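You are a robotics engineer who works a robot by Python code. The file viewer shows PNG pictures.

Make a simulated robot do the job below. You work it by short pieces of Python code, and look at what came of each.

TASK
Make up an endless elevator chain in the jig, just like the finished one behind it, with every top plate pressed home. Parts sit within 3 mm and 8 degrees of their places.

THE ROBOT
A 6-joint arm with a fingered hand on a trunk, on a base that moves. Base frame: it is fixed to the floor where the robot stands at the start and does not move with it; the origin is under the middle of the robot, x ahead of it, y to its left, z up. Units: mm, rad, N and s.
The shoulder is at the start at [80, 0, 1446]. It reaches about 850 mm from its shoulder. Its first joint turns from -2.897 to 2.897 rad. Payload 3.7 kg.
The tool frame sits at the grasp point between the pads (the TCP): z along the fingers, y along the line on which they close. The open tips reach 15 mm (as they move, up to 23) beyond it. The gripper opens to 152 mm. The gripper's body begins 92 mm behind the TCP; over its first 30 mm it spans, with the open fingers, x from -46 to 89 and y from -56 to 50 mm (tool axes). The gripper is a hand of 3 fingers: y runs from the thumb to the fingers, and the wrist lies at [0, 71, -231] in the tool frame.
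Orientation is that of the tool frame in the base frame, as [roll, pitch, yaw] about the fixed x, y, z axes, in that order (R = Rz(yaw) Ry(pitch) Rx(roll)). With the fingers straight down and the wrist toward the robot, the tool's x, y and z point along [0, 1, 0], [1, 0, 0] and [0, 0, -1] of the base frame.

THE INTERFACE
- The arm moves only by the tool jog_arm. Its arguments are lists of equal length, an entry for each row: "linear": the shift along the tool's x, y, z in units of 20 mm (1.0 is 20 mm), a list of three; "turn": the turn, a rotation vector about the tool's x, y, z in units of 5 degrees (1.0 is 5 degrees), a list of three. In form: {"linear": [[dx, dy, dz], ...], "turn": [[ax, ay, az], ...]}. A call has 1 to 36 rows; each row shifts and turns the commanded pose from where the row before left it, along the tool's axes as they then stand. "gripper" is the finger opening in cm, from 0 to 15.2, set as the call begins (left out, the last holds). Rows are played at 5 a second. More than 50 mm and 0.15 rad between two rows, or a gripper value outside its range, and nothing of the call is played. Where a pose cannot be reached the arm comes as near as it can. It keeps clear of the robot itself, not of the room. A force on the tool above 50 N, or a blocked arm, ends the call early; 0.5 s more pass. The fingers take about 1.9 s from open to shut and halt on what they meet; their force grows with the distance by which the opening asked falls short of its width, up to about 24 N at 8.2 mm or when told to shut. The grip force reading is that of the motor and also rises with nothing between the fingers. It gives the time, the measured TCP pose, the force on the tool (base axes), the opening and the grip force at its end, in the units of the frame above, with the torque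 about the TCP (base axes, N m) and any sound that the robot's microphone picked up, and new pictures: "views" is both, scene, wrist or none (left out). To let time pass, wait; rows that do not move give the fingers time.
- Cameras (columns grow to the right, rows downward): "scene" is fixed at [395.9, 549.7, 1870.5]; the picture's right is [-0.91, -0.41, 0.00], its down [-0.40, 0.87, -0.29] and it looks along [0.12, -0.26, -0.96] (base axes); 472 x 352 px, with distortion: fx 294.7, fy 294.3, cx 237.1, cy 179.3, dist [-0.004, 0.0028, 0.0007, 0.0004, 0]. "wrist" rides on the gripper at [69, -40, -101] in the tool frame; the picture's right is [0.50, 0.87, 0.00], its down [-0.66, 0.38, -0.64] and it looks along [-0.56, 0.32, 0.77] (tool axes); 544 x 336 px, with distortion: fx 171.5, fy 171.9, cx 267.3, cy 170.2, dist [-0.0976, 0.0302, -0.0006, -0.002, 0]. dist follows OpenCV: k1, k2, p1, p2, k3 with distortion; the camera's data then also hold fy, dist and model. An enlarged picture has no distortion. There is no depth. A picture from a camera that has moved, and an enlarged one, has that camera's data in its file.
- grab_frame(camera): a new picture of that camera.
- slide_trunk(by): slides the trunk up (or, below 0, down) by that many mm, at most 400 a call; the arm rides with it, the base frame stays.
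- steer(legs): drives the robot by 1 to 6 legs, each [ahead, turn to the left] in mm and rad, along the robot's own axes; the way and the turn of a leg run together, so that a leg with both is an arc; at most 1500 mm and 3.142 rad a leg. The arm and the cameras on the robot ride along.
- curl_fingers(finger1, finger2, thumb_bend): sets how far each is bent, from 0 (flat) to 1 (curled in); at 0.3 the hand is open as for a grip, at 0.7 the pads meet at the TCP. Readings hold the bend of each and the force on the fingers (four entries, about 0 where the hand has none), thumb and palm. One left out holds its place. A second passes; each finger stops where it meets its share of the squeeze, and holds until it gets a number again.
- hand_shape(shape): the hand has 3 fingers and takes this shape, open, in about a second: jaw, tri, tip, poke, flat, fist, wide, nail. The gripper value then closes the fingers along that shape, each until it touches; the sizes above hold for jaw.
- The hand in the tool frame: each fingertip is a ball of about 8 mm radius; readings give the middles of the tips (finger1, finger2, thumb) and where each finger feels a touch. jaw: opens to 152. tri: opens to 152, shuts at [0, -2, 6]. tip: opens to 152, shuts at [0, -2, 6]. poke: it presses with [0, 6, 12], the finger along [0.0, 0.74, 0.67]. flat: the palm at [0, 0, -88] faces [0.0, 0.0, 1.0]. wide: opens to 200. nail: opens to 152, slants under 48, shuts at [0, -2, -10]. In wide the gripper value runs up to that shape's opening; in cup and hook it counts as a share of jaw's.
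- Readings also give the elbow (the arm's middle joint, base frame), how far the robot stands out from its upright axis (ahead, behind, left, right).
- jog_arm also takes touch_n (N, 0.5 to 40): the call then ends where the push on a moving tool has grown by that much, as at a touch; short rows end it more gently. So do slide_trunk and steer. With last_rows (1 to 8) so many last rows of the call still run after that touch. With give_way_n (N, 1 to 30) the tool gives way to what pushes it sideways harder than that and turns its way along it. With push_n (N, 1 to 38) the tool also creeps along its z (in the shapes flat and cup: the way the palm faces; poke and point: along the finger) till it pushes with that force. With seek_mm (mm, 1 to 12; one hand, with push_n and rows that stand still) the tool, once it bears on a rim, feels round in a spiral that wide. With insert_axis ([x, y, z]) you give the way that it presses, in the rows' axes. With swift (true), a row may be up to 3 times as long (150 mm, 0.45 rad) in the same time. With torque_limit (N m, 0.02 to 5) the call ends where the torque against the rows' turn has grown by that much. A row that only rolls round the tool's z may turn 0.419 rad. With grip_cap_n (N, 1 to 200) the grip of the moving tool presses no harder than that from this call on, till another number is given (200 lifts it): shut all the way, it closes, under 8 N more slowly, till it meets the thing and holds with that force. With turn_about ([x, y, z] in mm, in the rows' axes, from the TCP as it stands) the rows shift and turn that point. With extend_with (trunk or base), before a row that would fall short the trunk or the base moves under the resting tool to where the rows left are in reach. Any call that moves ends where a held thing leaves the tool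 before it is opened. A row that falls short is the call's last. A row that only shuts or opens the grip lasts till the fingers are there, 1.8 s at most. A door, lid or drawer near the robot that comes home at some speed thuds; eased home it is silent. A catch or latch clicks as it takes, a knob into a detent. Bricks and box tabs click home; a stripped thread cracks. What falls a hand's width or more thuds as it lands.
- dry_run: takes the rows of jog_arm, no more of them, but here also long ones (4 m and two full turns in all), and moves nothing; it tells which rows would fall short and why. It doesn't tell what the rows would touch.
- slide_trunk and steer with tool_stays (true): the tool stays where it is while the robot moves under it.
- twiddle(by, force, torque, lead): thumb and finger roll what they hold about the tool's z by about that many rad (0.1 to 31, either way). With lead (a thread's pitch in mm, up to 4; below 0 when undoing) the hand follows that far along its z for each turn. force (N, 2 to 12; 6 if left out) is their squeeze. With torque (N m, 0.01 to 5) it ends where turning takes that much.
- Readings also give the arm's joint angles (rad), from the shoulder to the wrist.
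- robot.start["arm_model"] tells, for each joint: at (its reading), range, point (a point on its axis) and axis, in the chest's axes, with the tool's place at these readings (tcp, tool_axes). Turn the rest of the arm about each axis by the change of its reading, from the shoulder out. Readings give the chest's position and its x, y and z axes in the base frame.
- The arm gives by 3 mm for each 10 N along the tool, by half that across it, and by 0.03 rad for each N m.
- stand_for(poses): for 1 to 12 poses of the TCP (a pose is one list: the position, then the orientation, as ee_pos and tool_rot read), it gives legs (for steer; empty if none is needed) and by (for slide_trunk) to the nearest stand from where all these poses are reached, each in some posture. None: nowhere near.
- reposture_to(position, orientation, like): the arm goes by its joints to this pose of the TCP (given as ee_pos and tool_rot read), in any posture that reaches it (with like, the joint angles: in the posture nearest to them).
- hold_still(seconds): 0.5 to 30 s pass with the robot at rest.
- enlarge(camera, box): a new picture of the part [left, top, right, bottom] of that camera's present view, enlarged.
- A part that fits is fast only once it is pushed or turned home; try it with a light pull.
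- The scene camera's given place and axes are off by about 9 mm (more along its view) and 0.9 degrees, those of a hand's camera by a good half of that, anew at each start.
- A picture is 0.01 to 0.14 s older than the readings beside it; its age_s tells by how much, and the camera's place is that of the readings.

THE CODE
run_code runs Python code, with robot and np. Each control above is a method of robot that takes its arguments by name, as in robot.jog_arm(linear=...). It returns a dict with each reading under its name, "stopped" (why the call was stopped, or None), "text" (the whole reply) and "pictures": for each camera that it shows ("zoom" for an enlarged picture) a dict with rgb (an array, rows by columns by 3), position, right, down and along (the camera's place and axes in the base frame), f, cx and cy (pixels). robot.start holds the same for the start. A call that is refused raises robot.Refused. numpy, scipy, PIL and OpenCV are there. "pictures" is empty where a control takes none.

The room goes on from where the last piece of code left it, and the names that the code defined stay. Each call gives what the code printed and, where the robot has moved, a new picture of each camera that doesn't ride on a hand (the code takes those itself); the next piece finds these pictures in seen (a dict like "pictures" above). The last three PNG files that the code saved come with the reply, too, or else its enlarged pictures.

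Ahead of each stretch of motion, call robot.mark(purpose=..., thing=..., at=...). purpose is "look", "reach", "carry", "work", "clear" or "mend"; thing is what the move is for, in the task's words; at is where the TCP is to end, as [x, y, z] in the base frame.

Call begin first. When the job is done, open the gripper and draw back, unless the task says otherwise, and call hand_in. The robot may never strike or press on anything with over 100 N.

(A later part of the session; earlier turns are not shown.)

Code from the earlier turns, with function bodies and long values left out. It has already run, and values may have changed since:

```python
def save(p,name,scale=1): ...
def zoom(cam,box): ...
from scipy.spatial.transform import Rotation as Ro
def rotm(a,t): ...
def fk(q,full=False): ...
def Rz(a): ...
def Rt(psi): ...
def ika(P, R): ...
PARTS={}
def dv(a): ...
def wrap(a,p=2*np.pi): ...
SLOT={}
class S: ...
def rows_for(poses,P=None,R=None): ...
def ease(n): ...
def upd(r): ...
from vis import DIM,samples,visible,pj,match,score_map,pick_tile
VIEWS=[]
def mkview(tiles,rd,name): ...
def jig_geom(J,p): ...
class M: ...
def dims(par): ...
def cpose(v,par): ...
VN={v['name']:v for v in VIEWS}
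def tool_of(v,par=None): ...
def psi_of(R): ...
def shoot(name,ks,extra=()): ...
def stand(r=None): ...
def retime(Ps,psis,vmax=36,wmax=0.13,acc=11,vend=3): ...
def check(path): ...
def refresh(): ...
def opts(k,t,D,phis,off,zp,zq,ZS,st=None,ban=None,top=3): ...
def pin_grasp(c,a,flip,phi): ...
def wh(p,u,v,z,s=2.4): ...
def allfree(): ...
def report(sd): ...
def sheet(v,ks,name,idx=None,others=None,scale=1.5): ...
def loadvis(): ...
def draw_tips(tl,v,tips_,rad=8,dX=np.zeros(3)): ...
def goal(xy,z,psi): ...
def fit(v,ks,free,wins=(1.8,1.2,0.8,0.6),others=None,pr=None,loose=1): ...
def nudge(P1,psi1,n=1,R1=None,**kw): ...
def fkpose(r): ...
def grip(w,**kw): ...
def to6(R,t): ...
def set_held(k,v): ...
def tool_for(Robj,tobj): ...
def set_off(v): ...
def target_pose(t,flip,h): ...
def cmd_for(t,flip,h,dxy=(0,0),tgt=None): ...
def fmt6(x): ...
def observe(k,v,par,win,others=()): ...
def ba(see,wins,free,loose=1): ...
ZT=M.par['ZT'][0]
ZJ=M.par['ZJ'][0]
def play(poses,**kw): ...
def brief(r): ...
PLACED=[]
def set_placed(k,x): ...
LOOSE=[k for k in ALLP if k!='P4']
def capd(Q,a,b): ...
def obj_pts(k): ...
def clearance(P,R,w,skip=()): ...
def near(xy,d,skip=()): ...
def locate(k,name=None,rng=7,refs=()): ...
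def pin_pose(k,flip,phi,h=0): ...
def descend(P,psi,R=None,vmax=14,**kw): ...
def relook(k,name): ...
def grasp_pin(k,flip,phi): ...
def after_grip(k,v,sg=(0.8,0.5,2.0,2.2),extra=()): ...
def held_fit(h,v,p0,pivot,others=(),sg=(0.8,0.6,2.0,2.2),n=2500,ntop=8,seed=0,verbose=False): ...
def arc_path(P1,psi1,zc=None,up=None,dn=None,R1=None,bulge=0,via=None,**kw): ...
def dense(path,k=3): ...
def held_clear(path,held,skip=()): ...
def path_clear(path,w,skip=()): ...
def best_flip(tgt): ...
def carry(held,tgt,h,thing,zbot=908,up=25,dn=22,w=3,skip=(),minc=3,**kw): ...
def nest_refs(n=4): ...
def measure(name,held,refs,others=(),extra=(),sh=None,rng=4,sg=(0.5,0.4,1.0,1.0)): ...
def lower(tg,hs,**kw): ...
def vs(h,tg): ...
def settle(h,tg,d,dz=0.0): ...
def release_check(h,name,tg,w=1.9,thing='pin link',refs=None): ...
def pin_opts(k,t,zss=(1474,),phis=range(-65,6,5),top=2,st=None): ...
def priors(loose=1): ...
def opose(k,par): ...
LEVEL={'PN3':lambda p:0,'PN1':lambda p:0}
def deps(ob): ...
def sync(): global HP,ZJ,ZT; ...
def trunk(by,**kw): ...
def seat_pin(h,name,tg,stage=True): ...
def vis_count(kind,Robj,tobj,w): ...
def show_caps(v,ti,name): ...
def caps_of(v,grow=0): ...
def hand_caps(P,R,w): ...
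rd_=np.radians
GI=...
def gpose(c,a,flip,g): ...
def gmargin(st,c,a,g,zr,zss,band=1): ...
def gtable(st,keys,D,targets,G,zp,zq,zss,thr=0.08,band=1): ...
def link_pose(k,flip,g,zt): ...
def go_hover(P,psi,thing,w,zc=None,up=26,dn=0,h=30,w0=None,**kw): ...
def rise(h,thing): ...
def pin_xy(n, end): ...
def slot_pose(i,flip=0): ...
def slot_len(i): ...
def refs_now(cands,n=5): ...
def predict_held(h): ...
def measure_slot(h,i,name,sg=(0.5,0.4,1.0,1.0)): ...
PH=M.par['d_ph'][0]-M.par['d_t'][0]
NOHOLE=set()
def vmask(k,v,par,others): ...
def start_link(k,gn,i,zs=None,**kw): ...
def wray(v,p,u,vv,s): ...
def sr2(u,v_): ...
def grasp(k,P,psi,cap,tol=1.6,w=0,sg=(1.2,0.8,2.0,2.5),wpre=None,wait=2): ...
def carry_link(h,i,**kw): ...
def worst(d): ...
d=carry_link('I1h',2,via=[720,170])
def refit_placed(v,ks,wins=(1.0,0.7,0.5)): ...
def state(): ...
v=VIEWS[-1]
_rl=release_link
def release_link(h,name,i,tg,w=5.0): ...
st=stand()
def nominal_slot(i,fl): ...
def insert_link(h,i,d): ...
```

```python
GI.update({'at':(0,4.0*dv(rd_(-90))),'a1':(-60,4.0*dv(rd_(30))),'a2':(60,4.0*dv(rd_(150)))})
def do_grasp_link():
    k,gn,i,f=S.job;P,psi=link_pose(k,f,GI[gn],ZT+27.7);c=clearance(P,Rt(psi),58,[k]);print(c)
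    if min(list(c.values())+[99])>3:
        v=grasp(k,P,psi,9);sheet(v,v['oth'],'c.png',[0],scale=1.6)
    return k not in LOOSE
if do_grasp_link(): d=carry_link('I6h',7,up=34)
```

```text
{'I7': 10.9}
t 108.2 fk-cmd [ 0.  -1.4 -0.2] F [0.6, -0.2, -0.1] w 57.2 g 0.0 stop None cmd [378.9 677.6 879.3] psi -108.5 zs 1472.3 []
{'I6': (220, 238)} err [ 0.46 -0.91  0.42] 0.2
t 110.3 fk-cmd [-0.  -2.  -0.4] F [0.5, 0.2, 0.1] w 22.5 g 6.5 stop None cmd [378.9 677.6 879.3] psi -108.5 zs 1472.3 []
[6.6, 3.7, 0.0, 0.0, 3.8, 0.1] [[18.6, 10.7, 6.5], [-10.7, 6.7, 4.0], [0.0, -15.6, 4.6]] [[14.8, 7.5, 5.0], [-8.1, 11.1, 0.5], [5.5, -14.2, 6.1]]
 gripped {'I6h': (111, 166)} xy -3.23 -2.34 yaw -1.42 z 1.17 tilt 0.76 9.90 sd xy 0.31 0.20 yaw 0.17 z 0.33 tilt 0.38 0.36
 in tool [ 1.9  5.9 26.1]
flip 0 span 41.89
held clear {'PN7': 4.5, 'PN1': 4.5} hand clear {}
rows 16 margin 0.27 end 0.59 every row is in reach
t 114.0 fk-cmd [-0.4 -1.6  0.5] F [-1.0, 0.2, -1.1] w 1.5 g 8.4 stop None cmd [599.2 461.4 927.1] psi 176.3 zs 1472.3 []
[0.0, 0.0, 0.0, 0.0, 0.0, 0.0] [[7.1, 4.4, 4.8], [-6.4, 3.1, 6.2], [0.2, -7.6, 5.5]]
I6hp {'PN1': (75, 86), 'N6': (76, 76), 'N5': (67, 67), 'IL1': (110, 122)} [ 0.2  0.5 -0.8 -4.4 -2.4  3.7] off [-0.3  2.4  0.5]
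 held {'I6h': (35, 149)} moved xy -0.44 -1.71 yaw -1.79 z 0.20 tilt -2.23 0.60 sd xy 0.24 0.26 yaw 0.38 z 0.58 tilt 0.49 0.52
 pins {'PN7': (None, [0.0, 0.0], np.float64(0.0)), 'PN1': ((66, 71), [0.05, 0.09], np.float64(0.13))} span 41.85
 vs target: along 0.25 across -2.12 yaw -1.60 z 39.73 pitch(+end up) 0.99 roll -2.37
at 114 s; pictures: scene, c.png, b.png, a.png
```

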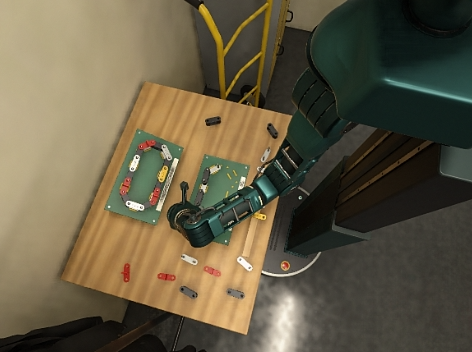

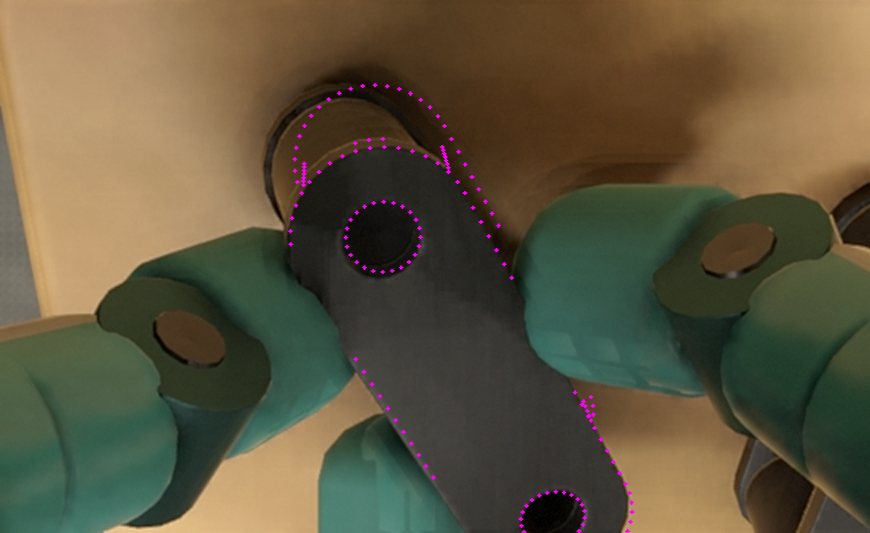

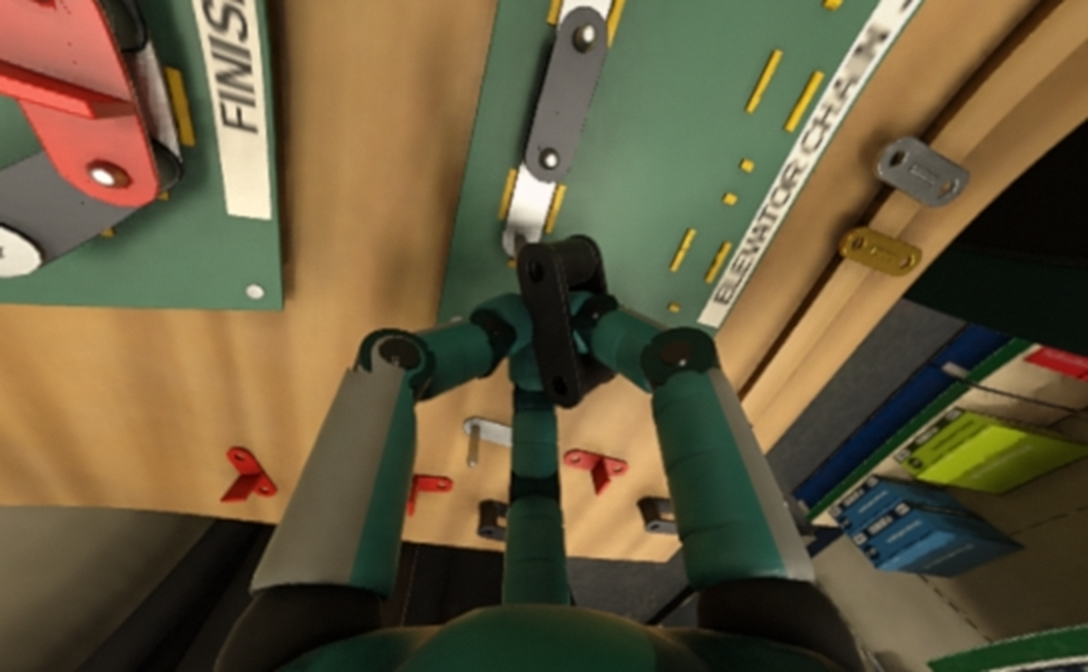

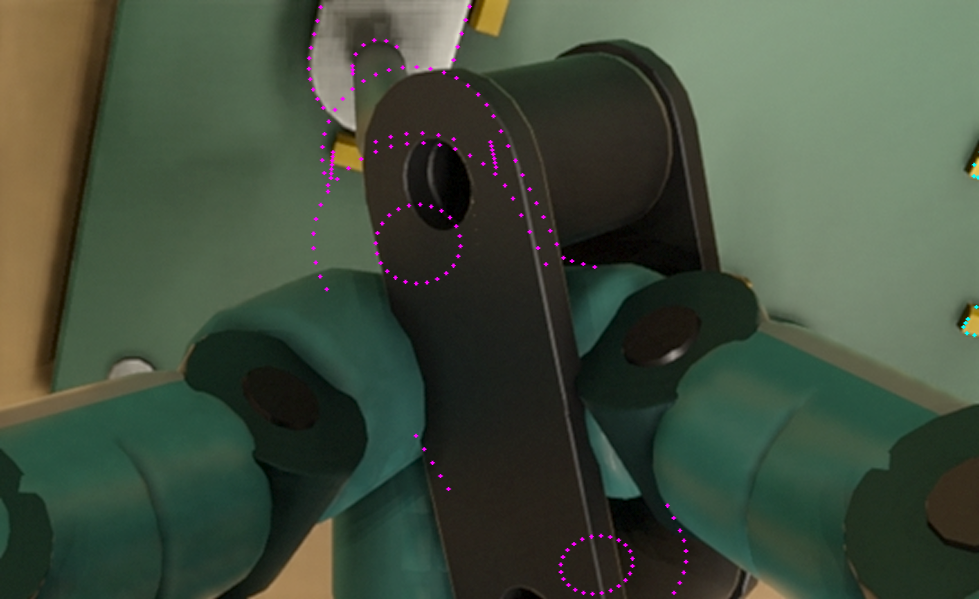

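```python
print(S.last['text'])
ta=zoom('wrist',[215,105,375,215]);save(ta,'a.png',2.2);print({k:x for k,x in ta.items() if k!='rgb'})
ts=zoom('scene',[160,180,240,250]);save(ts,'b.png',2)
vH=mkview([ta,zoom('wrist',[235,110,335,172]),zoom('wrist',[235,155,335,217])],S.last,'hang');VN['hang']=vH;M.par['v_hang']=M.par['v_I6hp'].copy();vH['ks']=[]
```

```text
clock: 114.0
ee_pos: [599.6, 460.8, 926.7]
tool_rot: [-3.103, -0.169, -1.642]
contact_force: [-1.0, 0.2, -1.1]
moment: [0.02, -0.04, -0.02]
grip_width: 1.5
grasp_force: 8.4
shape: jaw
bend: [0.71, 0.71, 0.7]
finger forces: [0.0, 0.0, 0.0, 0.0, 0.0, 0.0]
fingertips: [[7.1, 4.4, 4.8], [-6.4, 3.1, 6.2], [0.2, -7.6, 5.5]]
joint angles: [-0.871, 0.0, 0.0, 1.784, -0.712, -1.536, -2.175]
elbow: [387.4, 276.0, 1130.6]
joints allow a turn about the tool's z of: [0.698, -0.698]
trunk travel left (down, up): [-833.0, 7.0]
robot x, y, heading: [290.4, 232.8, 0.16]
stands out: [397.0, 268.0, 304.0, 304.0]
chest position: [289.8, 235.5, 1472.3]
chest axes: [[0.9877, 0.1564, 0.0], [-0.1564, 0.9877, -0.0001], [0.0, 0.0001, 1.0]]
{'position': array([ 631.9,  405.7, 1040.4]), 'right': array([-0.8983, -0.436 ,  0.0537]), 'down': array([-0.3509,  0.7857,  0.5095]), 'along': array([-0.2643,  0.4389, -0.8587]), 'f': 495.4, 'cx': 185.0, 'cy': 197.3, 'age_s': 0.018}
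at 114 s; pictures: a.png, b.png
```

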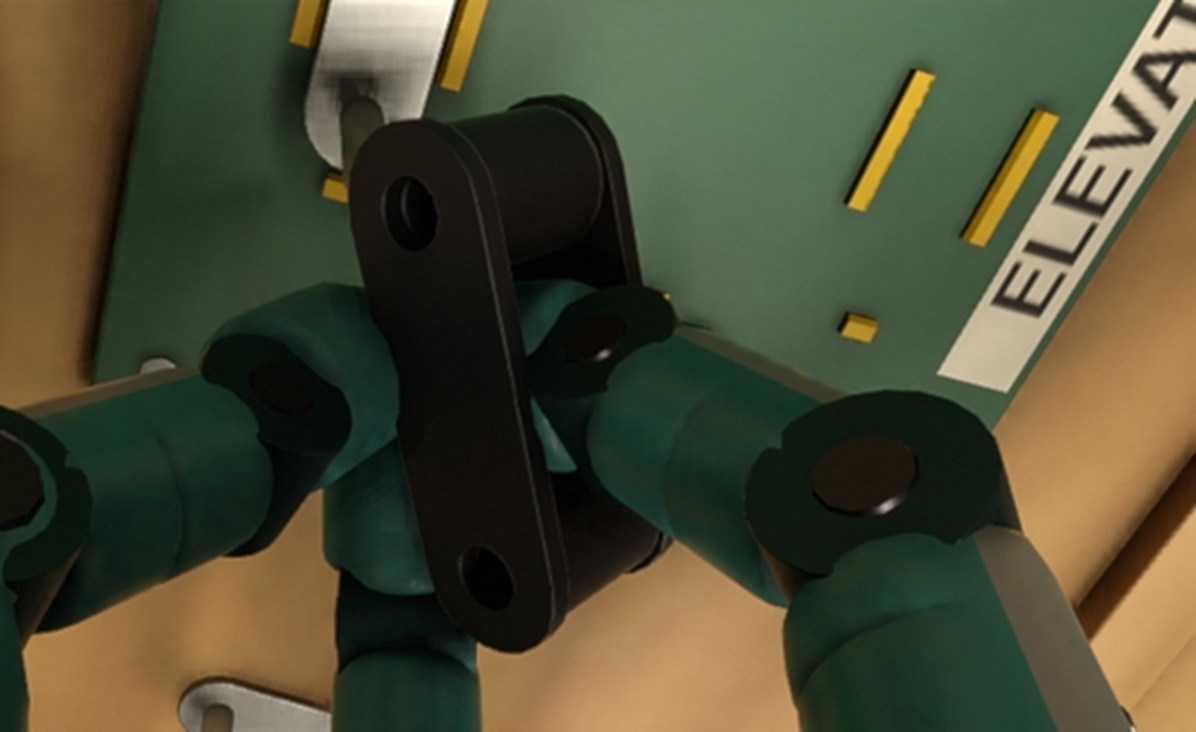

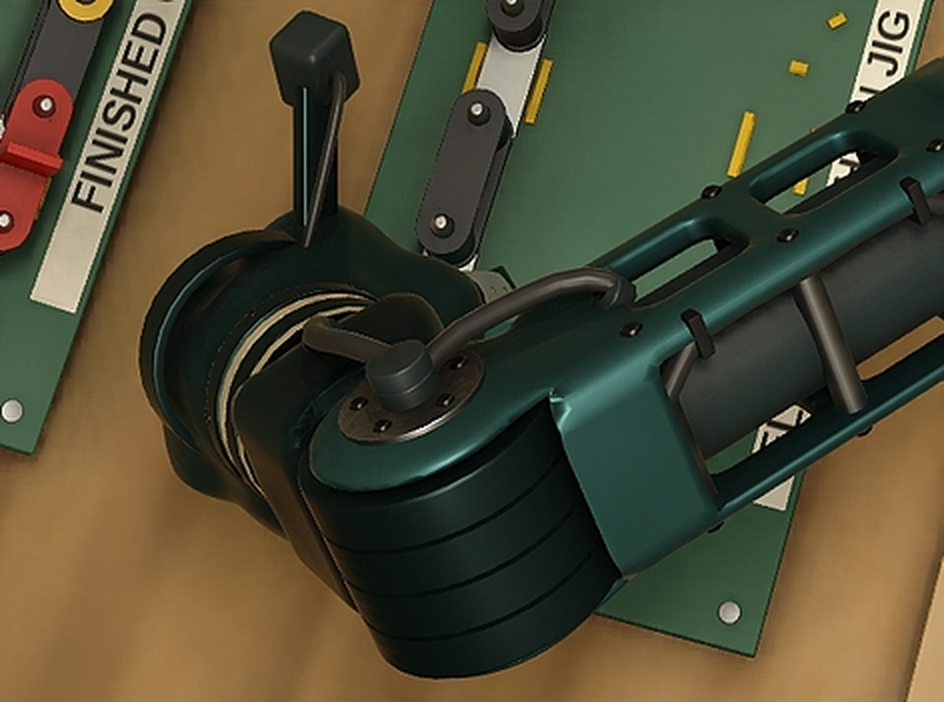

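```python
Rc,oc=cpose(vH,M.par);Pt,Rr=tool_of(vH)
def cray(tl,u,v_): d=Rc@np.array([(u-tl['cx'])/tl['f'],(v_-tl['cy'])/tl['f'],1]);return d/np.linalg.norm(d)
dA=cray(ta,411/2.2,213/2.2);dB=cray(ta,487/2.2,577/2.2);D=dims(M.par);best=[]
for la in np.arange(80,135,1.0):
    b=dA@dB*la;disc=b*b-(la*la-D['p']**2)
    if disc<0: continue
    for lb in (b+np.sqrt(disc),b-np.sqrt(disc)):
        A=oc+la*dA;B=oc+lb*dB;x=(A-B)/D['p'];y0=np.cross([0,0,1],x);y0/=np.linalg.norm(y0)
        if abs(x[2])>0.6: continue
        for ro in np.radians(np.arange(-90,90,3)):
            R=rotm(x,ro)@np.array([x,y0,np.cross(x,y0)]).T;t=(A+B)/2-R[:,2]*D['ih'];cam=R.T@(oc-t)
            if cam[2]<D['ih']+10: continue
            Pp,Tt,Mk,G=samples('I',D,cam);Mk=Mk&((Pp[:,2]>22)|(Pp[:,0]>14));W=Pp[Mk]@R.T+t
            ok=visible(W,oc,[('I',R,t)],[],D,0);s=score_map([ta],Rc,oc,W[ok][None],(Tt[Mk][ok]@R.T)[None],0.4)[0]/ok.sum()**0.8;best.append((s,R,t,la,np.degrees(ro)))
best.sort(key=lambda b:-b[0]);print([(round(b[0],1),b[3],round(b[4])) for b in best[:6]])
M.par['Ihang']=to6(best[0][1],best[0][2])
_caps=caps_of
def caps_of(v,grow=0): return [] if v.get('nocaps') else _caps(v,grow)
vH['nocaps']=True;x0=M.par['Ihang'].copy()
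print(fit(vH,['Ihang'],['Ihang'],wins=(1,0.7,0.5),pr={'Ihang':(x0,[5,5,.2,5,.2,.2])}))
R,t=opose('Ihang',M.par);print('world axes',R.round(2),t.round(1),'tilt',np.degrees(np.arccos(R[2,2])))
print('tool: origin',(Rr.T@(t-Pt)).round(1),'top centre',(Rr.T@(t+R[:,2]*D['ih']-Pt)).round(1),'axes',(Rr.T@R).round(2))
print('tips in link frame',[(R.T@(Pt+Rr@np.array(p)-t)).round(1) for p in S.last['fingertips']]);print(Rr.round(2))
sheet(vH,['Ihang'],'a.png',[0],scale=2.2)
```

```text
[(np.float64(15.9), np.float64(115.0), -45), (np.float64(15.8), np.float64(115.0), -42), (np.float64(15.7), np.float64(114.0), -45), (np.float64(15.6), np.float64(116.0), -42), (np.float64(15.6), np.float64(116.0), -45), (np.float64(15.5), np.float64(114.0), -42)]
({'Ihang': (230, 290)}, {'Ihang': array([0.09819142, 0.09334658, 0.00328693, 0.16368201, 0.00429316,
       0.00419335])})
world axes [[ 0.59  0.44  0.68]
 [-0.76  0.6   0.27]
 [-0.29 -0.67  0.68]] [582.4 442.1 919.2] tilt 46.912129527888915
tool: origin [16.5 16.2 10. ] top centre [11.6 -1.5 -7.9] axes [[ 0.65 -0.73 -0.19]
 [-0.62 -0.38 -0.69]
 [ 0.43  0.57 -0.7 ]]
tips in link frame [array([-1.1,  8.3, 13.5]), array([-8.5, 19.5, 16. ]), array([ 2.2, 18.3, 22.6])]
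[[-0.07 -1.    0.03]
 [-0.98  0.06 -0.17]
 [ 0.17 -0.04 -0.98]]
at 114 s; pictures: a.png
```

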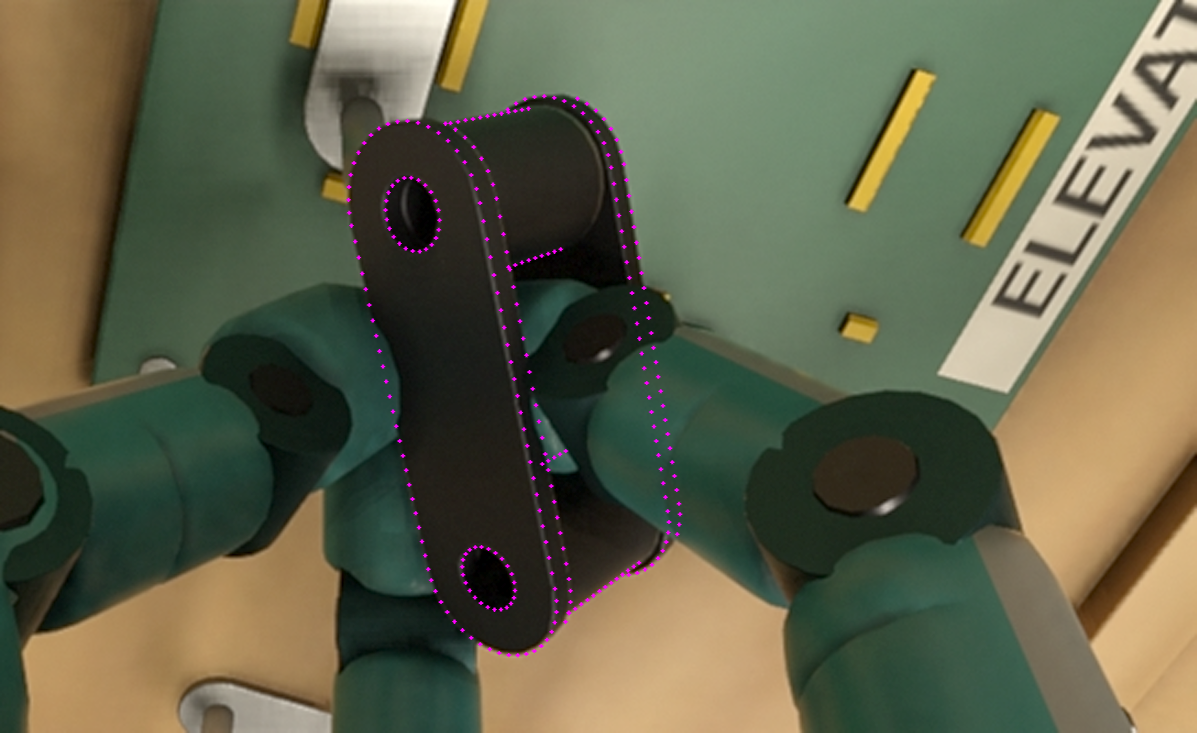

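```python
set_held('Ihang',vH);set_off(vH)
o=Rr.T@(oc-Pt);u1=np.r_[dv(rd_(30)),0];w1=np.r_[dv(rd_(-60)),0]
for n,uv in(('dip',(595,338)),('knuckle',(865,473))):
    d=Rr.T@cray(ta,uv[0]/2.2,uv[1]/2.2);p=o+d*(9.5-o@w1)/(d@w1);print(n,'r',(p@u1).round(1),'z',p[2].round(1))
def gen_margin(P,R,st=None):
    st=st or stand();C=np.array([st[0],st[1],st[3]]);CR=Rz(st[2]);q=ika(CR.T@(P-C),CR.T@R)
    if q is None: return -1,None
    ex=fk(q,True)[3][2][0]
    return min(2.007+q[5],-q[5]-0.25,2.862-abs(q[4]),3-abs(q[6]),2.566-q[3],q[3]-0.4,(ex-3)/120),q
def leanR(psi,lean): return Rt(psi)@rotm(np.cross(u1,[0,0,1.]),rd_(lean))
for sg in(1,-1): print(sg,(leanR(0,32*sg)@(u1*np.cos(rd_(35))*-1+[0,0,np.sin(rd_(35))])).round(2))
for spot in ([645,565],[660,600],[690,610],[600,110],[620,150],[690,190]):
    out=[]
    for ps in range(60,261,20):
        R=leanR(rd_(ps),-32);P=np.r_[spot,ZT+21.];m,q=gen_margin(P,R)
        if m>0.1: c=clearance(P,R,[2,50,50]);out.append((ps,round(float(m),2),min(list(c.values())+[99])))
    print(spot,out)
```

```text
dip r 26.9 z -11.3
knuckle r 44.0 z -41.0
1 [-0.5  -0.86 -0.05]
-1 [-0.2  -0.34 -0.92]
[645, 565] [(60, 0.11, 19.9), (220, 0.33, 4.5), (260, 0.2, 10.9)]
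[660, 600] [(260, 0.16, 0.9)]
[690, 610] [(260, 0.2, 99)]
[600, 110] [(60, 0.14, 20.5), (80, 0.24, 99), (100, 0.36, 99), (120, 0.48, 99), (140, 0.29, 19.2), (200, 0.1, 99), (260, 0.24, 99)]
[620, 150] [(80, 0.19, 99), (100, 0.3, 99), (120, 0.42, 23.4), (140, 0.41, 99), (160, 0.15, 14.7), (200, 0.21, 99)]
[690, 190] [(60, 0.16, 99), (80, 0.27, 23.8), (100, 0.36, 15.7), (120, 0.46, 22.0), (140, 0.55, 99), (160, 0.28, 22.6), (200, 0.12, 13.5), (220, 0.52, 10.8), (240, 0.33, 22.4), (260, 0.3, 99)]
at 114 s; pictures: none, as the robot has not moved
```

```python
for spot in ([645,565],[665,590],[690,610],[600,110],[620,150],[690,190]):
    out=[]
    for ps in range(60,261,20):
        R=leanR(rd_(ps),34);P=np.r_[spot,ZT+21.];m,q=gen_margin(P,R)
        if m>0.1: c=clearance(P,R,[2,50,50]);out.append((ps,round(float(m),2),min(list(c.values())+[99])))
    print(spot,out)
R=leanR(0,34);print('link axes after lean',(R@S.hR).round(2),'heights',[(round(a[2]-r_),round(b[2]-r_)) for a,b,r_ in hand_caps(np.array([0,0,21.]),R,[2,50,50])])
```

```text
[645, 565] [(120, 0.3, 0.9), (140, 0.54, 22.6), (160, 0.81, 99), (180, 0.38, 24.4), (220, 0.3, 2.5), (240, 0.67, -7.2), (260, 0.4, 11.2)]
[665, 590] [(140, 0.59, 7.7), (160, 0.81, 99), (180, 0.36, 99), (220, 0.26, -7.2), (240, 0.6, 5.0)]
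[690, 610] [(140, 0.4, 99), (160, 0.71, 99), (180, 0.33, 16.1), (220, 0.24, -12.9), (240, 0.38, 14.2)]
[600, 110] [(60, 0.28, 99), (140, 0.43, 99), (160, 0.57, 99), (180, 0.54, 99), (200, 0.32, 99), (220, 0.16, 99)]
[620, 150] [(60, 0.14, 99), (140, 0.13, 99), (160, 0.43, 99), (180, 0.6, 99), (200, 0.42, 99), (220, 0.23, 99)]
[690, 190] [(60, 0.11, 11.7), (80, 0.38, 8.8), (100, 0.25, 18.9), (160, 0.33, 99), (180, 0.65, 99), (200, 0.65, 99), (220, 0.43, 20.1), (240, 0.22, 17.2)]
link axes after lean [[-0.76 -0.46 -0.45]
 [ 0.41 -0.89  0.22]
 [-0.5  -0.01  0.86]] heights [(2, 4), (4, 19), (17, 71), (16, 32), (32, 63), (61, 103), (16, 36), (35, 63), (61, 103), (73, 84), (67, 74), (106, 143)]
at 114 s; pictures: none, as the robot has not moved
```

```python
Rl=leanR(rd_(160),34);yl=(Rl@S.hR)[:,1];Rl=rotm(yl,rd_(-12))@Rl;print((Rl@S.hR).round(2),np.degrees(np.arccos(-Rl[2,2])))
Pl=np.r_[665,592,ZT+48]+S.off;P0=S.P.copy();R0=S.R.copy();w=Ro.from_matrix(Rl@R0.T).as_rotvec();pa=[]
for t in ease(15):
    s=np.clip(t/0.8,0,1);z=P0[2]+12*np.sin(np.pi*min(1,t/0.8))+(Pl[2]-P0[2])*np.clip((t-0.6)/0.4,0,1)
    pa.append((np.r_[P0[:2]+(Pl-P0)[:2]*s,z],Ro.from_rotvec(w*np.clip((t-0.1)/0.85,0,1)).as_matrix()@R0))
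print([round(float(gen_margin(p,r_)[0]),2) for p,r_ in pa],held_clear(pa,'Ihang'),path_clear(pa,2))
print('low pose',clearance(np.r_[665,592,ZT+20],Rl,[2,50,50]),[(round(a[2]-r_),round(b[2]-r_)) for a,b,r_ in hand_caps(np.array([0,0,21.]),Rl,[2,50,50])])
L,T=rows_for(pa);dr=robot.dry_run(linear=L,turn=T)['text'];print(dr[:80],np.linalg.norm(T,axis=1).max()*5)
def hang_fit(name):
    Pf,Rf=fkpose(S.last);M.par['Ihang']=to6(Rf@S.hR,Pf+Rf@S.ht)
    v=shoot(name,[],extra=[[215,95,385,205],[235,105,345,173],[235,150,345,218]]);v['nocaps']=True;Pt,R=set_off(v);p0=to6(R@S.hR,Pt+R@S.ht)
    q,sd=held_fit('Ihang',v,p0,Pt+R@[12,6,0],[],(2,2,5,8),n=6000);set_held('Ihang',v)
    Rk,t=opose('Ihang',M.par);pts=samples('I',dims(M.par),np.array([0,0,-200.]))[0];pts=np.vstack([pts,pts*[1,1,0]])
    print(q,'pitch %.1f roll %.1f lowest %.1f'%(np.degrees(np.arcsin(Rk[2,0])),np.degrees(np.arcsin(Rk[2,1])),(pts@Rk.T+t)[:,2].min()-ZT),'tips in link',[(Rk.T@(Pt+R@np.array(p)-t)).round(1).tolist() for p in S.last['fingertips']],'tip1 height %.1f'%((Pt+R@S.last['fingertips'][0])[2]-ZT))
    sheet(v,['Ihang'],'a.png',[0],scale=2.2);return v
if dr.startswith('every') and min(list(held_clear(pa,'Ihang').values())+[99])>4:
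    robot.mark(purpose='mend',thing='inner link',at=[665,592,ZT+21])
    r=play(pa);brief(r);v=hang_fit('hang2')
```

```text
[[ 0.64  0.74  0.22]
 [-0.7   0.67 -0.22]
 [-0.31 -0.01  0.95]] 36.26767377908047
[0.47, 0.46, 0.48, 0.5, 0.53, 0.57, 0.61, 0.65, 0.69, 0.73, 0.76, 0.78, 0.78, 0.78, 0.78] {'PN1': 11.0} {}
low pose {'P6': 24.8, 'R2': 24.2} [(2, 4), (4, 19), (17, 69), (10, 24), (23, 51), (49, 94), (22, 43), (42, 72), (70, 107), (70, 80), (80, 88), (99, 125)]
every row is in reach
fingertips at the last pose, as now bent (base frame): [[6 4.281198428796202
t 117.4 fk-cmd [ 0.1 -1.9 -1.5] F [0.5, 1.1, -1.3] w 1.5 g 9.1 stop None cmd [664.8 594.3 899.4] psi 157.7 zs 1472.3 []
{'Ihang': (234, 291)} pitch -17.9 roll -1.7 lowest 14.6 tips in link [[-1.2, 8.8, 13.6], [-8.7, 20.0, 16.3], [0.7, 19.3, 23.4]] tip1 height 37.0
at 117 s; pictures: scene, a.png
```

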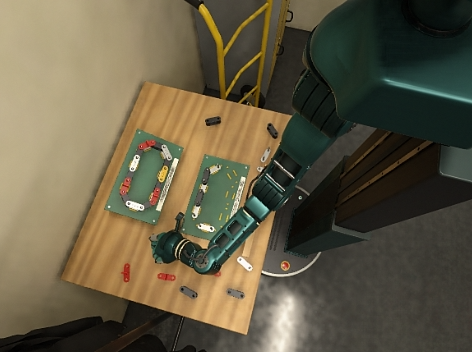

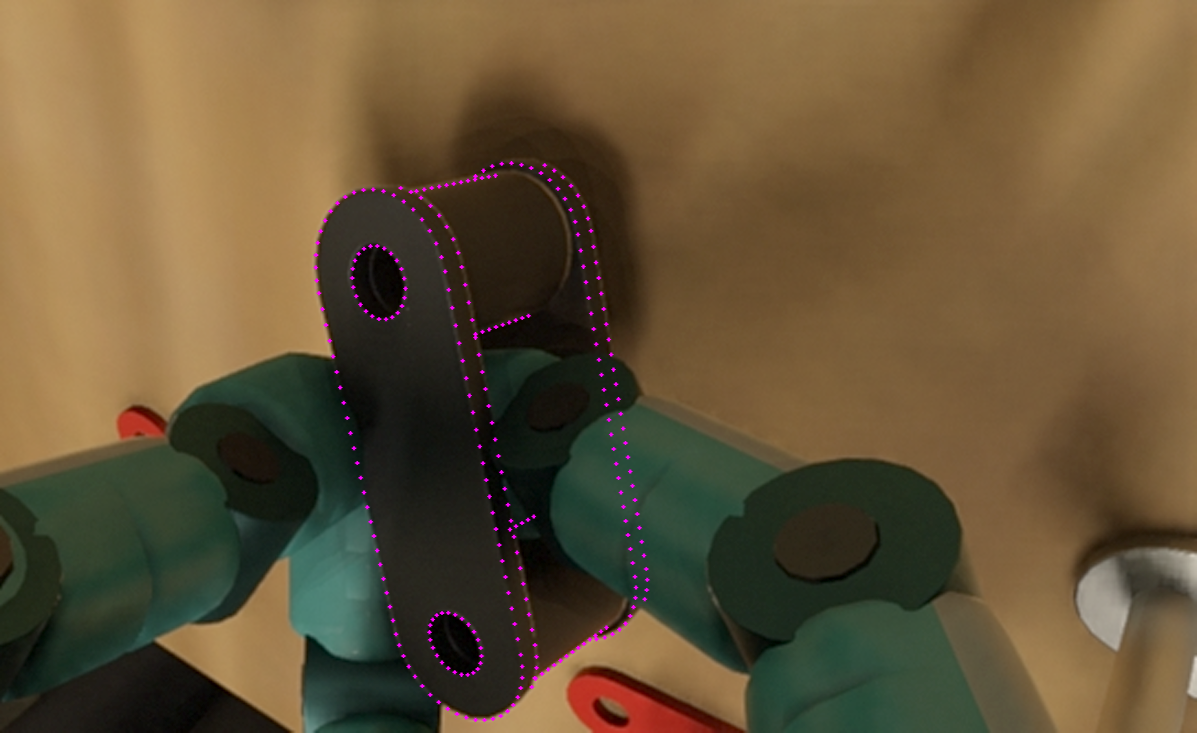

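```python
P0=S.P.copy();R0=S.R.copy()
r=play([(P0-[0,0,z],R0) for z in(3,8,12,14.5)],touch_n=3);brief(r)
r=upd(robot.curl_fingers(finger2=0.59,thumb_bend=0.59));brief(r);print(r['bend'],r['fingertips'])
v=hang_fit('hang3')
```

```text
t 118.6 fk-cmd [ 0.1 -1.6 -1.5] F [0.1, 0.1, -1.4] w 1.5 g 9.0 stop None cmd [664.8 594.3 884.9] psi 157.7 zs 1472.3 []
t 119.9 fk-cmd [ 1.  -1.8 -0.9] F [0.9, 0.0, -1.4] w 7.0 g 0.4 stop None cmd [664.8 594.3 884.9] psi 157.7 zs 1472.3 []
[0.74, 0.64, 0.62] [[-0.6, 0.3, -0.1], [-16.7, 9.1, 6.8], [0.0, -22.3, 4.9]]
{'Ihang': (246, 286)} pitch -21.4 roll 2.1 lowest 6.0 tips in link [[-4.7, 9.6, 14.1], [-18.1, 20.3, 4.7], [10.4, 22.6, 25.9]] tip1 height 32.2
at 120 s; pictures: scene, a.png
```

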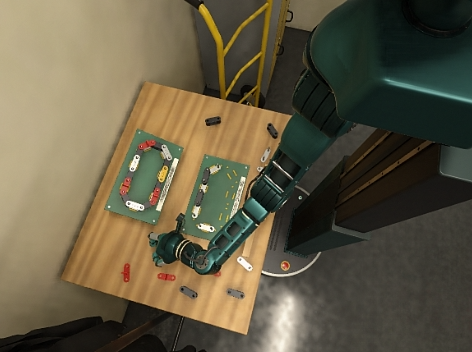

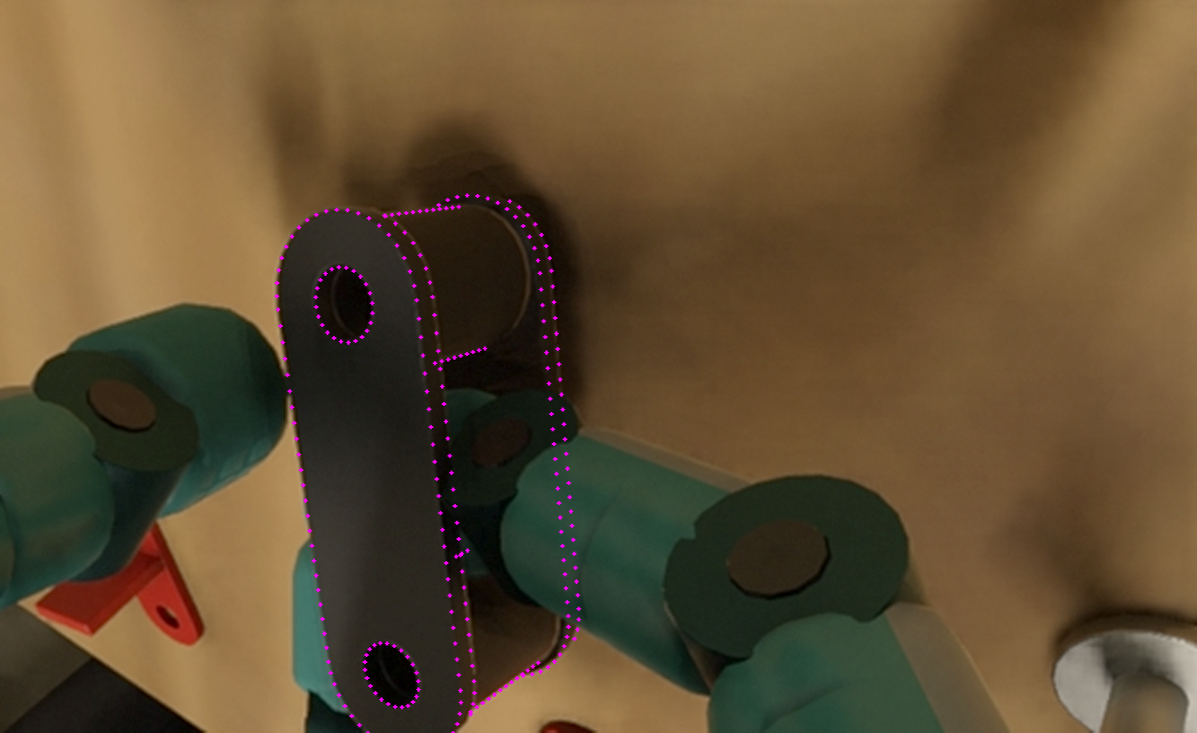

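```python
Pt,R=tool_of(v);print([round((Pt+R@p)[2]-ZT,1) for p in np.array(S.last['fingertips'])])
P0=S.P.copy();R0=S.R.copy()
r=play([(P0-[0,0,z],R0) for z in(3,6,9,12,14.5,16.5)],touch_n=2.5);brief(r);print(r['finger forces'])
def hang_fit(name,p0=None,sg=(2,2,5,8)):
    v=shoot(name,[],extra=[[205,95,375,205],[225,105,335,173],[225,150,335,218]]);v['nocaps']=True;Pt,R=set_off(v);p0=to6(R@S.hR,Pt+R@S.ht) if p0 is None else p0
    q,sd=held_fit('Ihang',v,p0,opose_c(p0),[],sg,n=6000);set_held('Ihang',v)
    Rk,t=opose('Ihang',M.par);pts=samples('I',dims(M.par),np.array([0,0,-200.]))[0];pts=np.vstack([pts,pts*[1,1,0]])
    print(q,'pitch %.1f roll %.1f lowest %.1f'%(np.degrees(np.arcsin(Rk[2,0])),np.degrees(np.arcsin(Rk[2,1])),(pts@Rk.T+t)[:,2].min()-ZT),'tips in link',[(Rk.T@(Pt+R@np.array(p)-t)).round(1).tolist() for p in S.last['fingertips']],'tip heights',[round((Pt+R@p)[2]-ZT,1) for p in np.array(S.last['fingertips'])])
    sheet(v,['Ihang'],'a.png',[0],scale=2.2);return v
def opose_c(x): return np.array([x[0],x[1],x[3]+12.])
x=M.par['Ihang'].copy();Rk,t=opose('Ihang',M.par);cc=t+Rk[:,2]*12.8;x[:2]=cc[:2];x[3]=ZT+1;x[4:]*=0.1
v=hang_fit('hang4',x,(2.5,1.5,4,4))
```

```text
[np.float64(32.2), np.float64(28.7), np.float64(38.1)]
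t 121.5 fk-cmd [ 0.7 -1.9 -1.2] F [0.0, 0.5, -0.1] w 14.5 g 0.5 stop None cmd [664.8 594.3 868.4] psi 157.7 zs 1472.3 []
[0.9, 0.0, 0.0, 0.0, 0.0, 0.0]
{'Ihang': (255, 298)} pitch -1.8 roll 3.5 lowest 0.3 tips in link [[-5.2, 9.3, 14.0], [-29.8, 22.6, 10.2], [17.9, 27.0, 22.0]] tip heights [np.float64(16.3), np.float64(14.1), np.float64(24.6)]
at 122 s; pictures: scene, a.png
```

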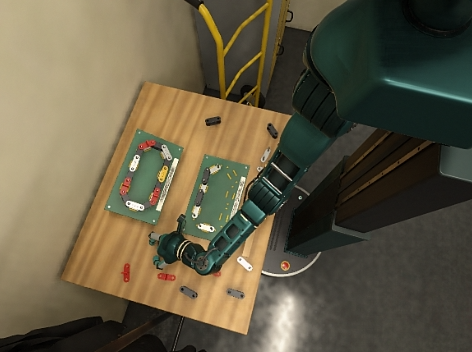

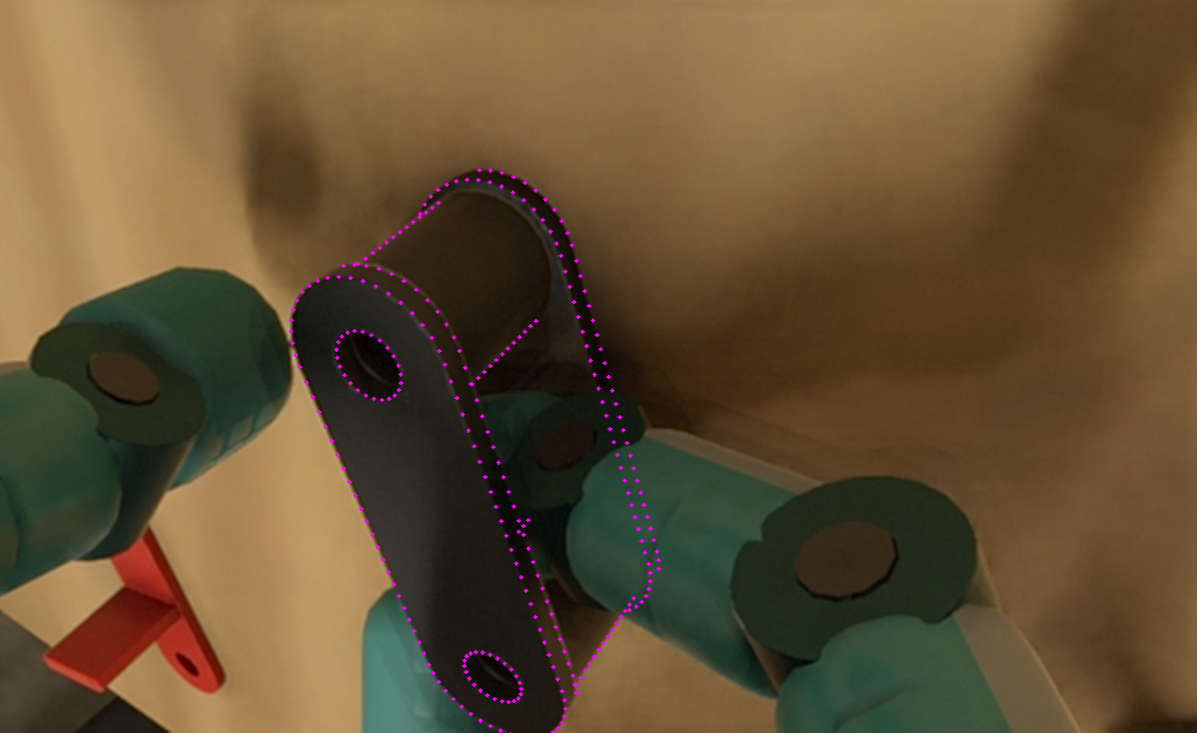

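```python
Pt,R=tool_of(v);Rk,t=opose('Ihang',M.par);print('u1 in link',(Rk.T@R@u1).round(2))
wd=-Rk[:,1].copy();wd[2]=0;wd/=np.linalg.norm(wd);xl=Rk[:,0]
print([clearance(Pt+wd*s,R,[2,90,90]) for s in(0,15,32)],[(round(a[2]-r_-ZT),round(b[2]-r_-ZT)) for a,b,r_ in hand_caps(Pt,R,[2,90,90])][3:9])
r=upd(robot.curl_fingers(finger2=0.47,thumb_bend=0.47));brief(r);print(r['bend'],r['fingertips'],r['finger forces'])
P0=S.P.copy();R0=S.R.copy()
r=play([(P0+wd*s+xl*a+[0,0,z],R0) for s,a,z in((0.5,0.6,-1.2),(3,1.2,-1.8),(7,1.5,-2),(12,1.8,-2.2),(18,2,-2.4),(24,2,-2.4),(30,2,-2.2),(33,2,-2))],touch_n=3);brief(r);print(r['finger forces'],r['bend'])
x=M.par['Ihang'].copy();x[3]=ZT;x[4:]=0
v=hang_fit('hang5',x,(4,1,6,2))
```

```text
u1 in link [ 0.19 -0.85 -0.49]
[{'P6': 24.4, 'R2': 18.3}, {'R2': 11.8}, {'P6': 24.9, 'R2': 11.6}] [(7, 21), (20, 47), (45, 89), (26, 45), (44, 71), (69, 103)]
t 122.8 fk-cmd [ 0.7 -2.  -1.3] F [-0.1, 0.5, -1.0] w 36.7 g 0.2 stop None cmd [664.8 594.3 868.4] psi 157.7 zs 1472.3 []
[0.75, 0.5, 0.47] [[-0.6, 0.3, -0.1], [-40.6, 23.1, 6.9], [-0.5, -51.5, 6.5]] [0.8, 0.0, 0.0, 0.1, 0.0, 0.0]
t 124.8 fk-cmd [ 0.9 -0.8  0.9] F [-0.2, -0.1, -0.6] w 36.9 g 0.6 stop None cmd [639.4 573.3 866.3] psi 157.7 zs 1472.3 []
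[0.9, 0.0, 0.0, 0.1, 0.0, 0.0] [0.75, 0.47, 0.47]
{'Ihang': (68, 324)} pitch 2.1 roll 2.3 lowest -1.8 tips in link [[5.4, -21.7, 16.4], [-41.2, -1.1, 18.6], [46.1, 5.7, 32.9]] tip heights [np.float64(15.2), np.float64(16.4), np.float64(34.2)]
at 125 s; pictures: scene, a.png
```

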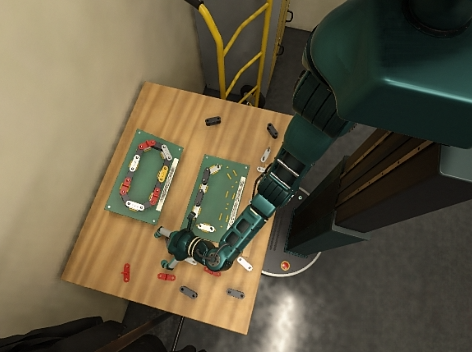

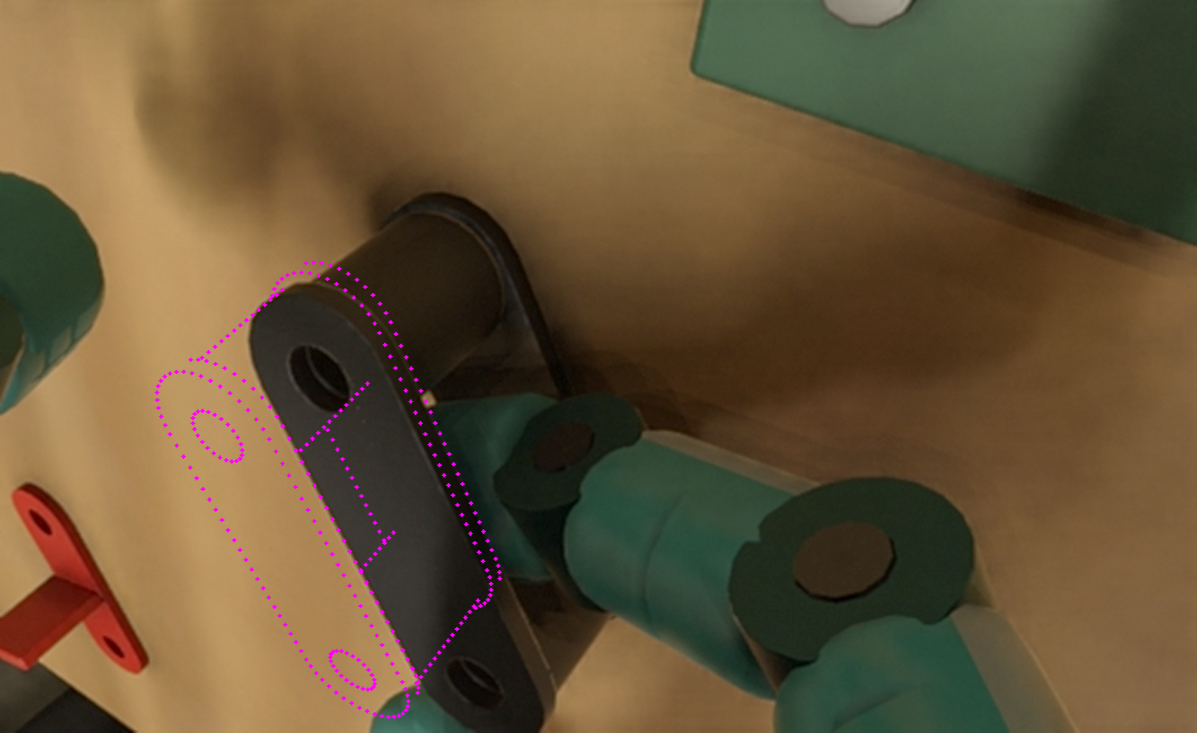

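```python
x=M.par['Ihang'].copy();x[3]=ZT;x[4:]=0;x[:2]+=wd[:2]*22
v=hang_fit('hang6',x,(4,1,6,3))
Pt,R=tool_of(v);print([clearance(Pt+wd*s-[0,0,3],R,[2,85,85]) for s in(0,12,24)])
```

```text
{'Ihang': (269, 315)} pitch -2.1 roll 3.0 lowest 0.6 tips in link [[-2.8, 5.8, 12.8], [-46.9, 31.2, 11.1], [39.2, 29.1, 32.2]] tip heights [np.float64(15.2), np.float64(16.4), np.float64(34.2)]
[{'R2': 16.2}, {'R2': 21.7}, {'P6': 21.4}]
at 125 s; pictures: a.png
```

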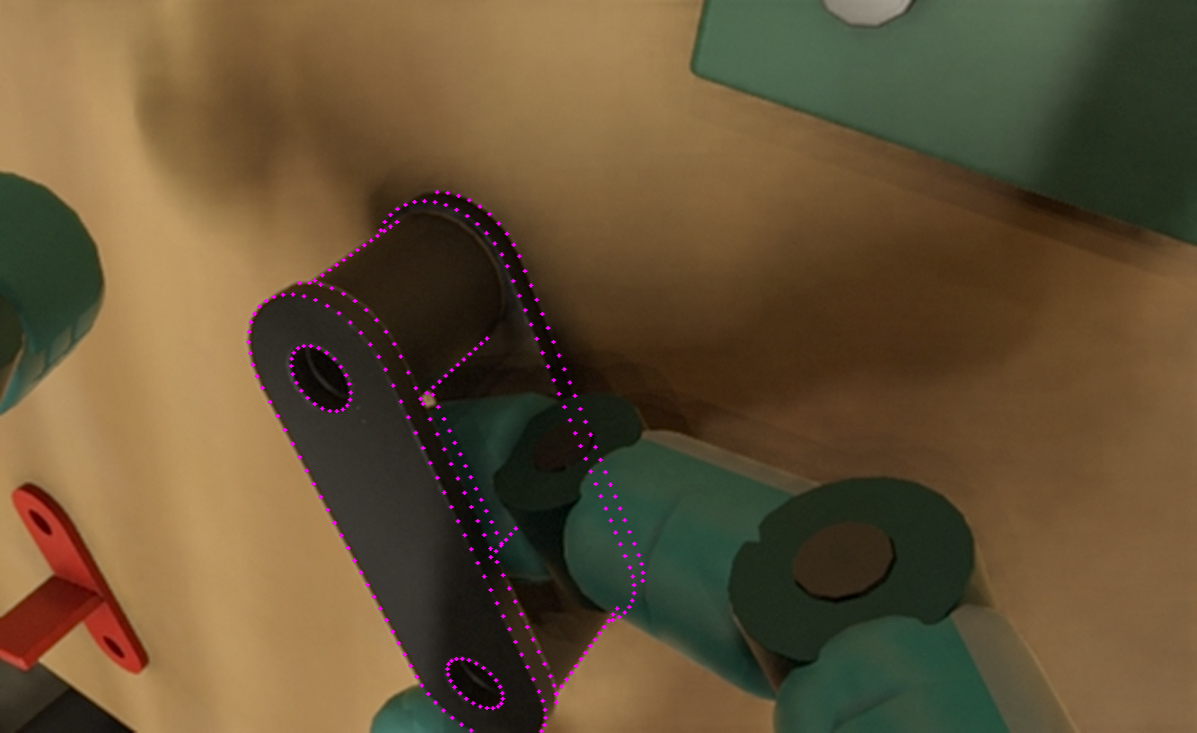

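```python
P0=S.P.copy();R0=S.R.copy()
r=play([(P0+xl*a-[0,0,z],R0) for a,z in((0.5,1.5),(1.2,3),(1.5,3.8))],touch_n=2.5);brief(r);print(r['finger forces'],r['bend'],r.get('touch'))
x=M.par['Ihang'].copy();x[3]=ZT;x[4:]=0
v=hang_fit('hang7',x,(2,1,3,2))
```

```text
t 125.9 fk-cmd [ 1.1 -2.1 -0.3] F [-0.4, 0.5, 0.6] w 36.6 g 0.1 stop None cmd [640.3 572.1 862.5] psi 157.7 zs 1472.3 []
[0.0, 0.1, 0.1, 0.0, 0.1, 0.0] [0.75, 0.47, 0.47] None
{'Ihang': (253, 321)} pitch -0.0 roll -0.2 lowest -0.7 tips in link [[-1.9, 3.9, 12.0], [-45.9, 29.9, 11.1], [41.1, 27.1, 28.7]] tip heights [np.float64(11.3), np.float64(10.3), np.float64(27.9)]
at 126 s; pictures: scene, a.png
```

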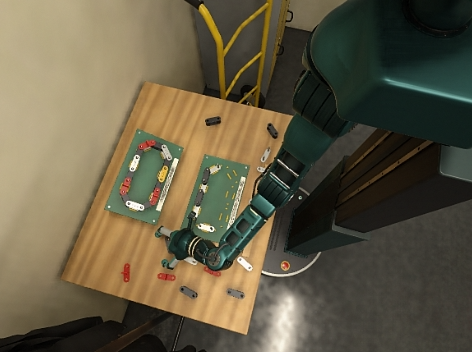

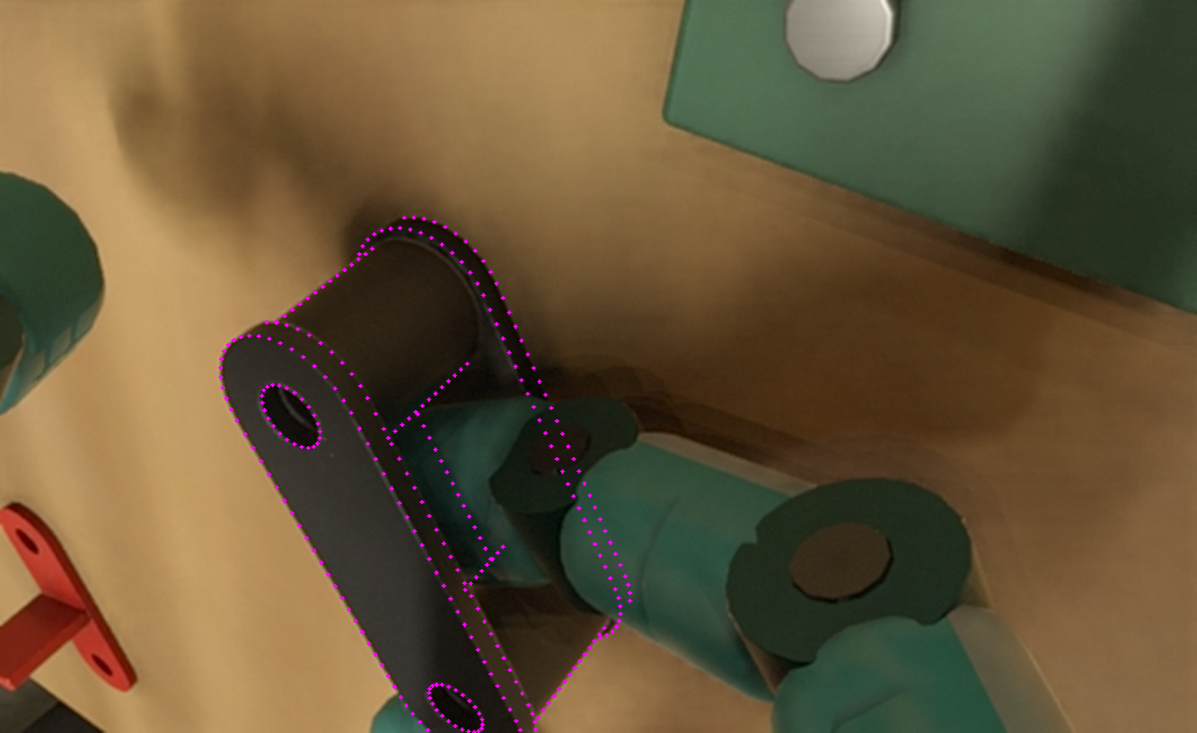

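```python
Rk,t=opose('Ihang',M.par);wd=-Rk[:,1].copy();wd[2]=0;wd/=np.linalg.norm(wd);xl=Rk[:,0]
P0=S.P.copy();R0=S.R.copy()
r=play([(P0+wd*s+xl*a-[0,0,z],R0) for s,a,z in((1.5,0.2,0.2),(4.5,0.5,0.5),(8.5,1,0.7),(13,1,0.7),(18,1,0.7),(22,1,0.7),(25,1,0.5))],touch_n=2.5);brief(r);print(r['finger forces'],r['bend'],r.get('touch'))
x=M.par['Ihang'].copy()
v=hang_fit('hang8',x,(5,1,4,1))
```

```text
t 127.8 fk-cmd [ 1.3 -0.9 -0.3] F [0.4, 0.1, -1.0] w 36.5 g 0.0 stop None cmd [622.4 554.5 862. ] psi 157.7 zs 1472.3 []
[0.0, 0.0, 0.1, 0.0, 0.0, 0.0] [0.75, 0.47, 0.47] None
{'Ihang': (277, 327)} pitch 0.1 roll 0.4 lowest 0.2 tips in link [[-1.3, -18.3, 12.8], [-45.6, 6.0, 10.7], [41.3, 3.4, 28.3]] tip heights [np.float64(12.9), np.float64(10.9), np.float64(28.7)]
at 128 s; pictures: scene, a.png
```

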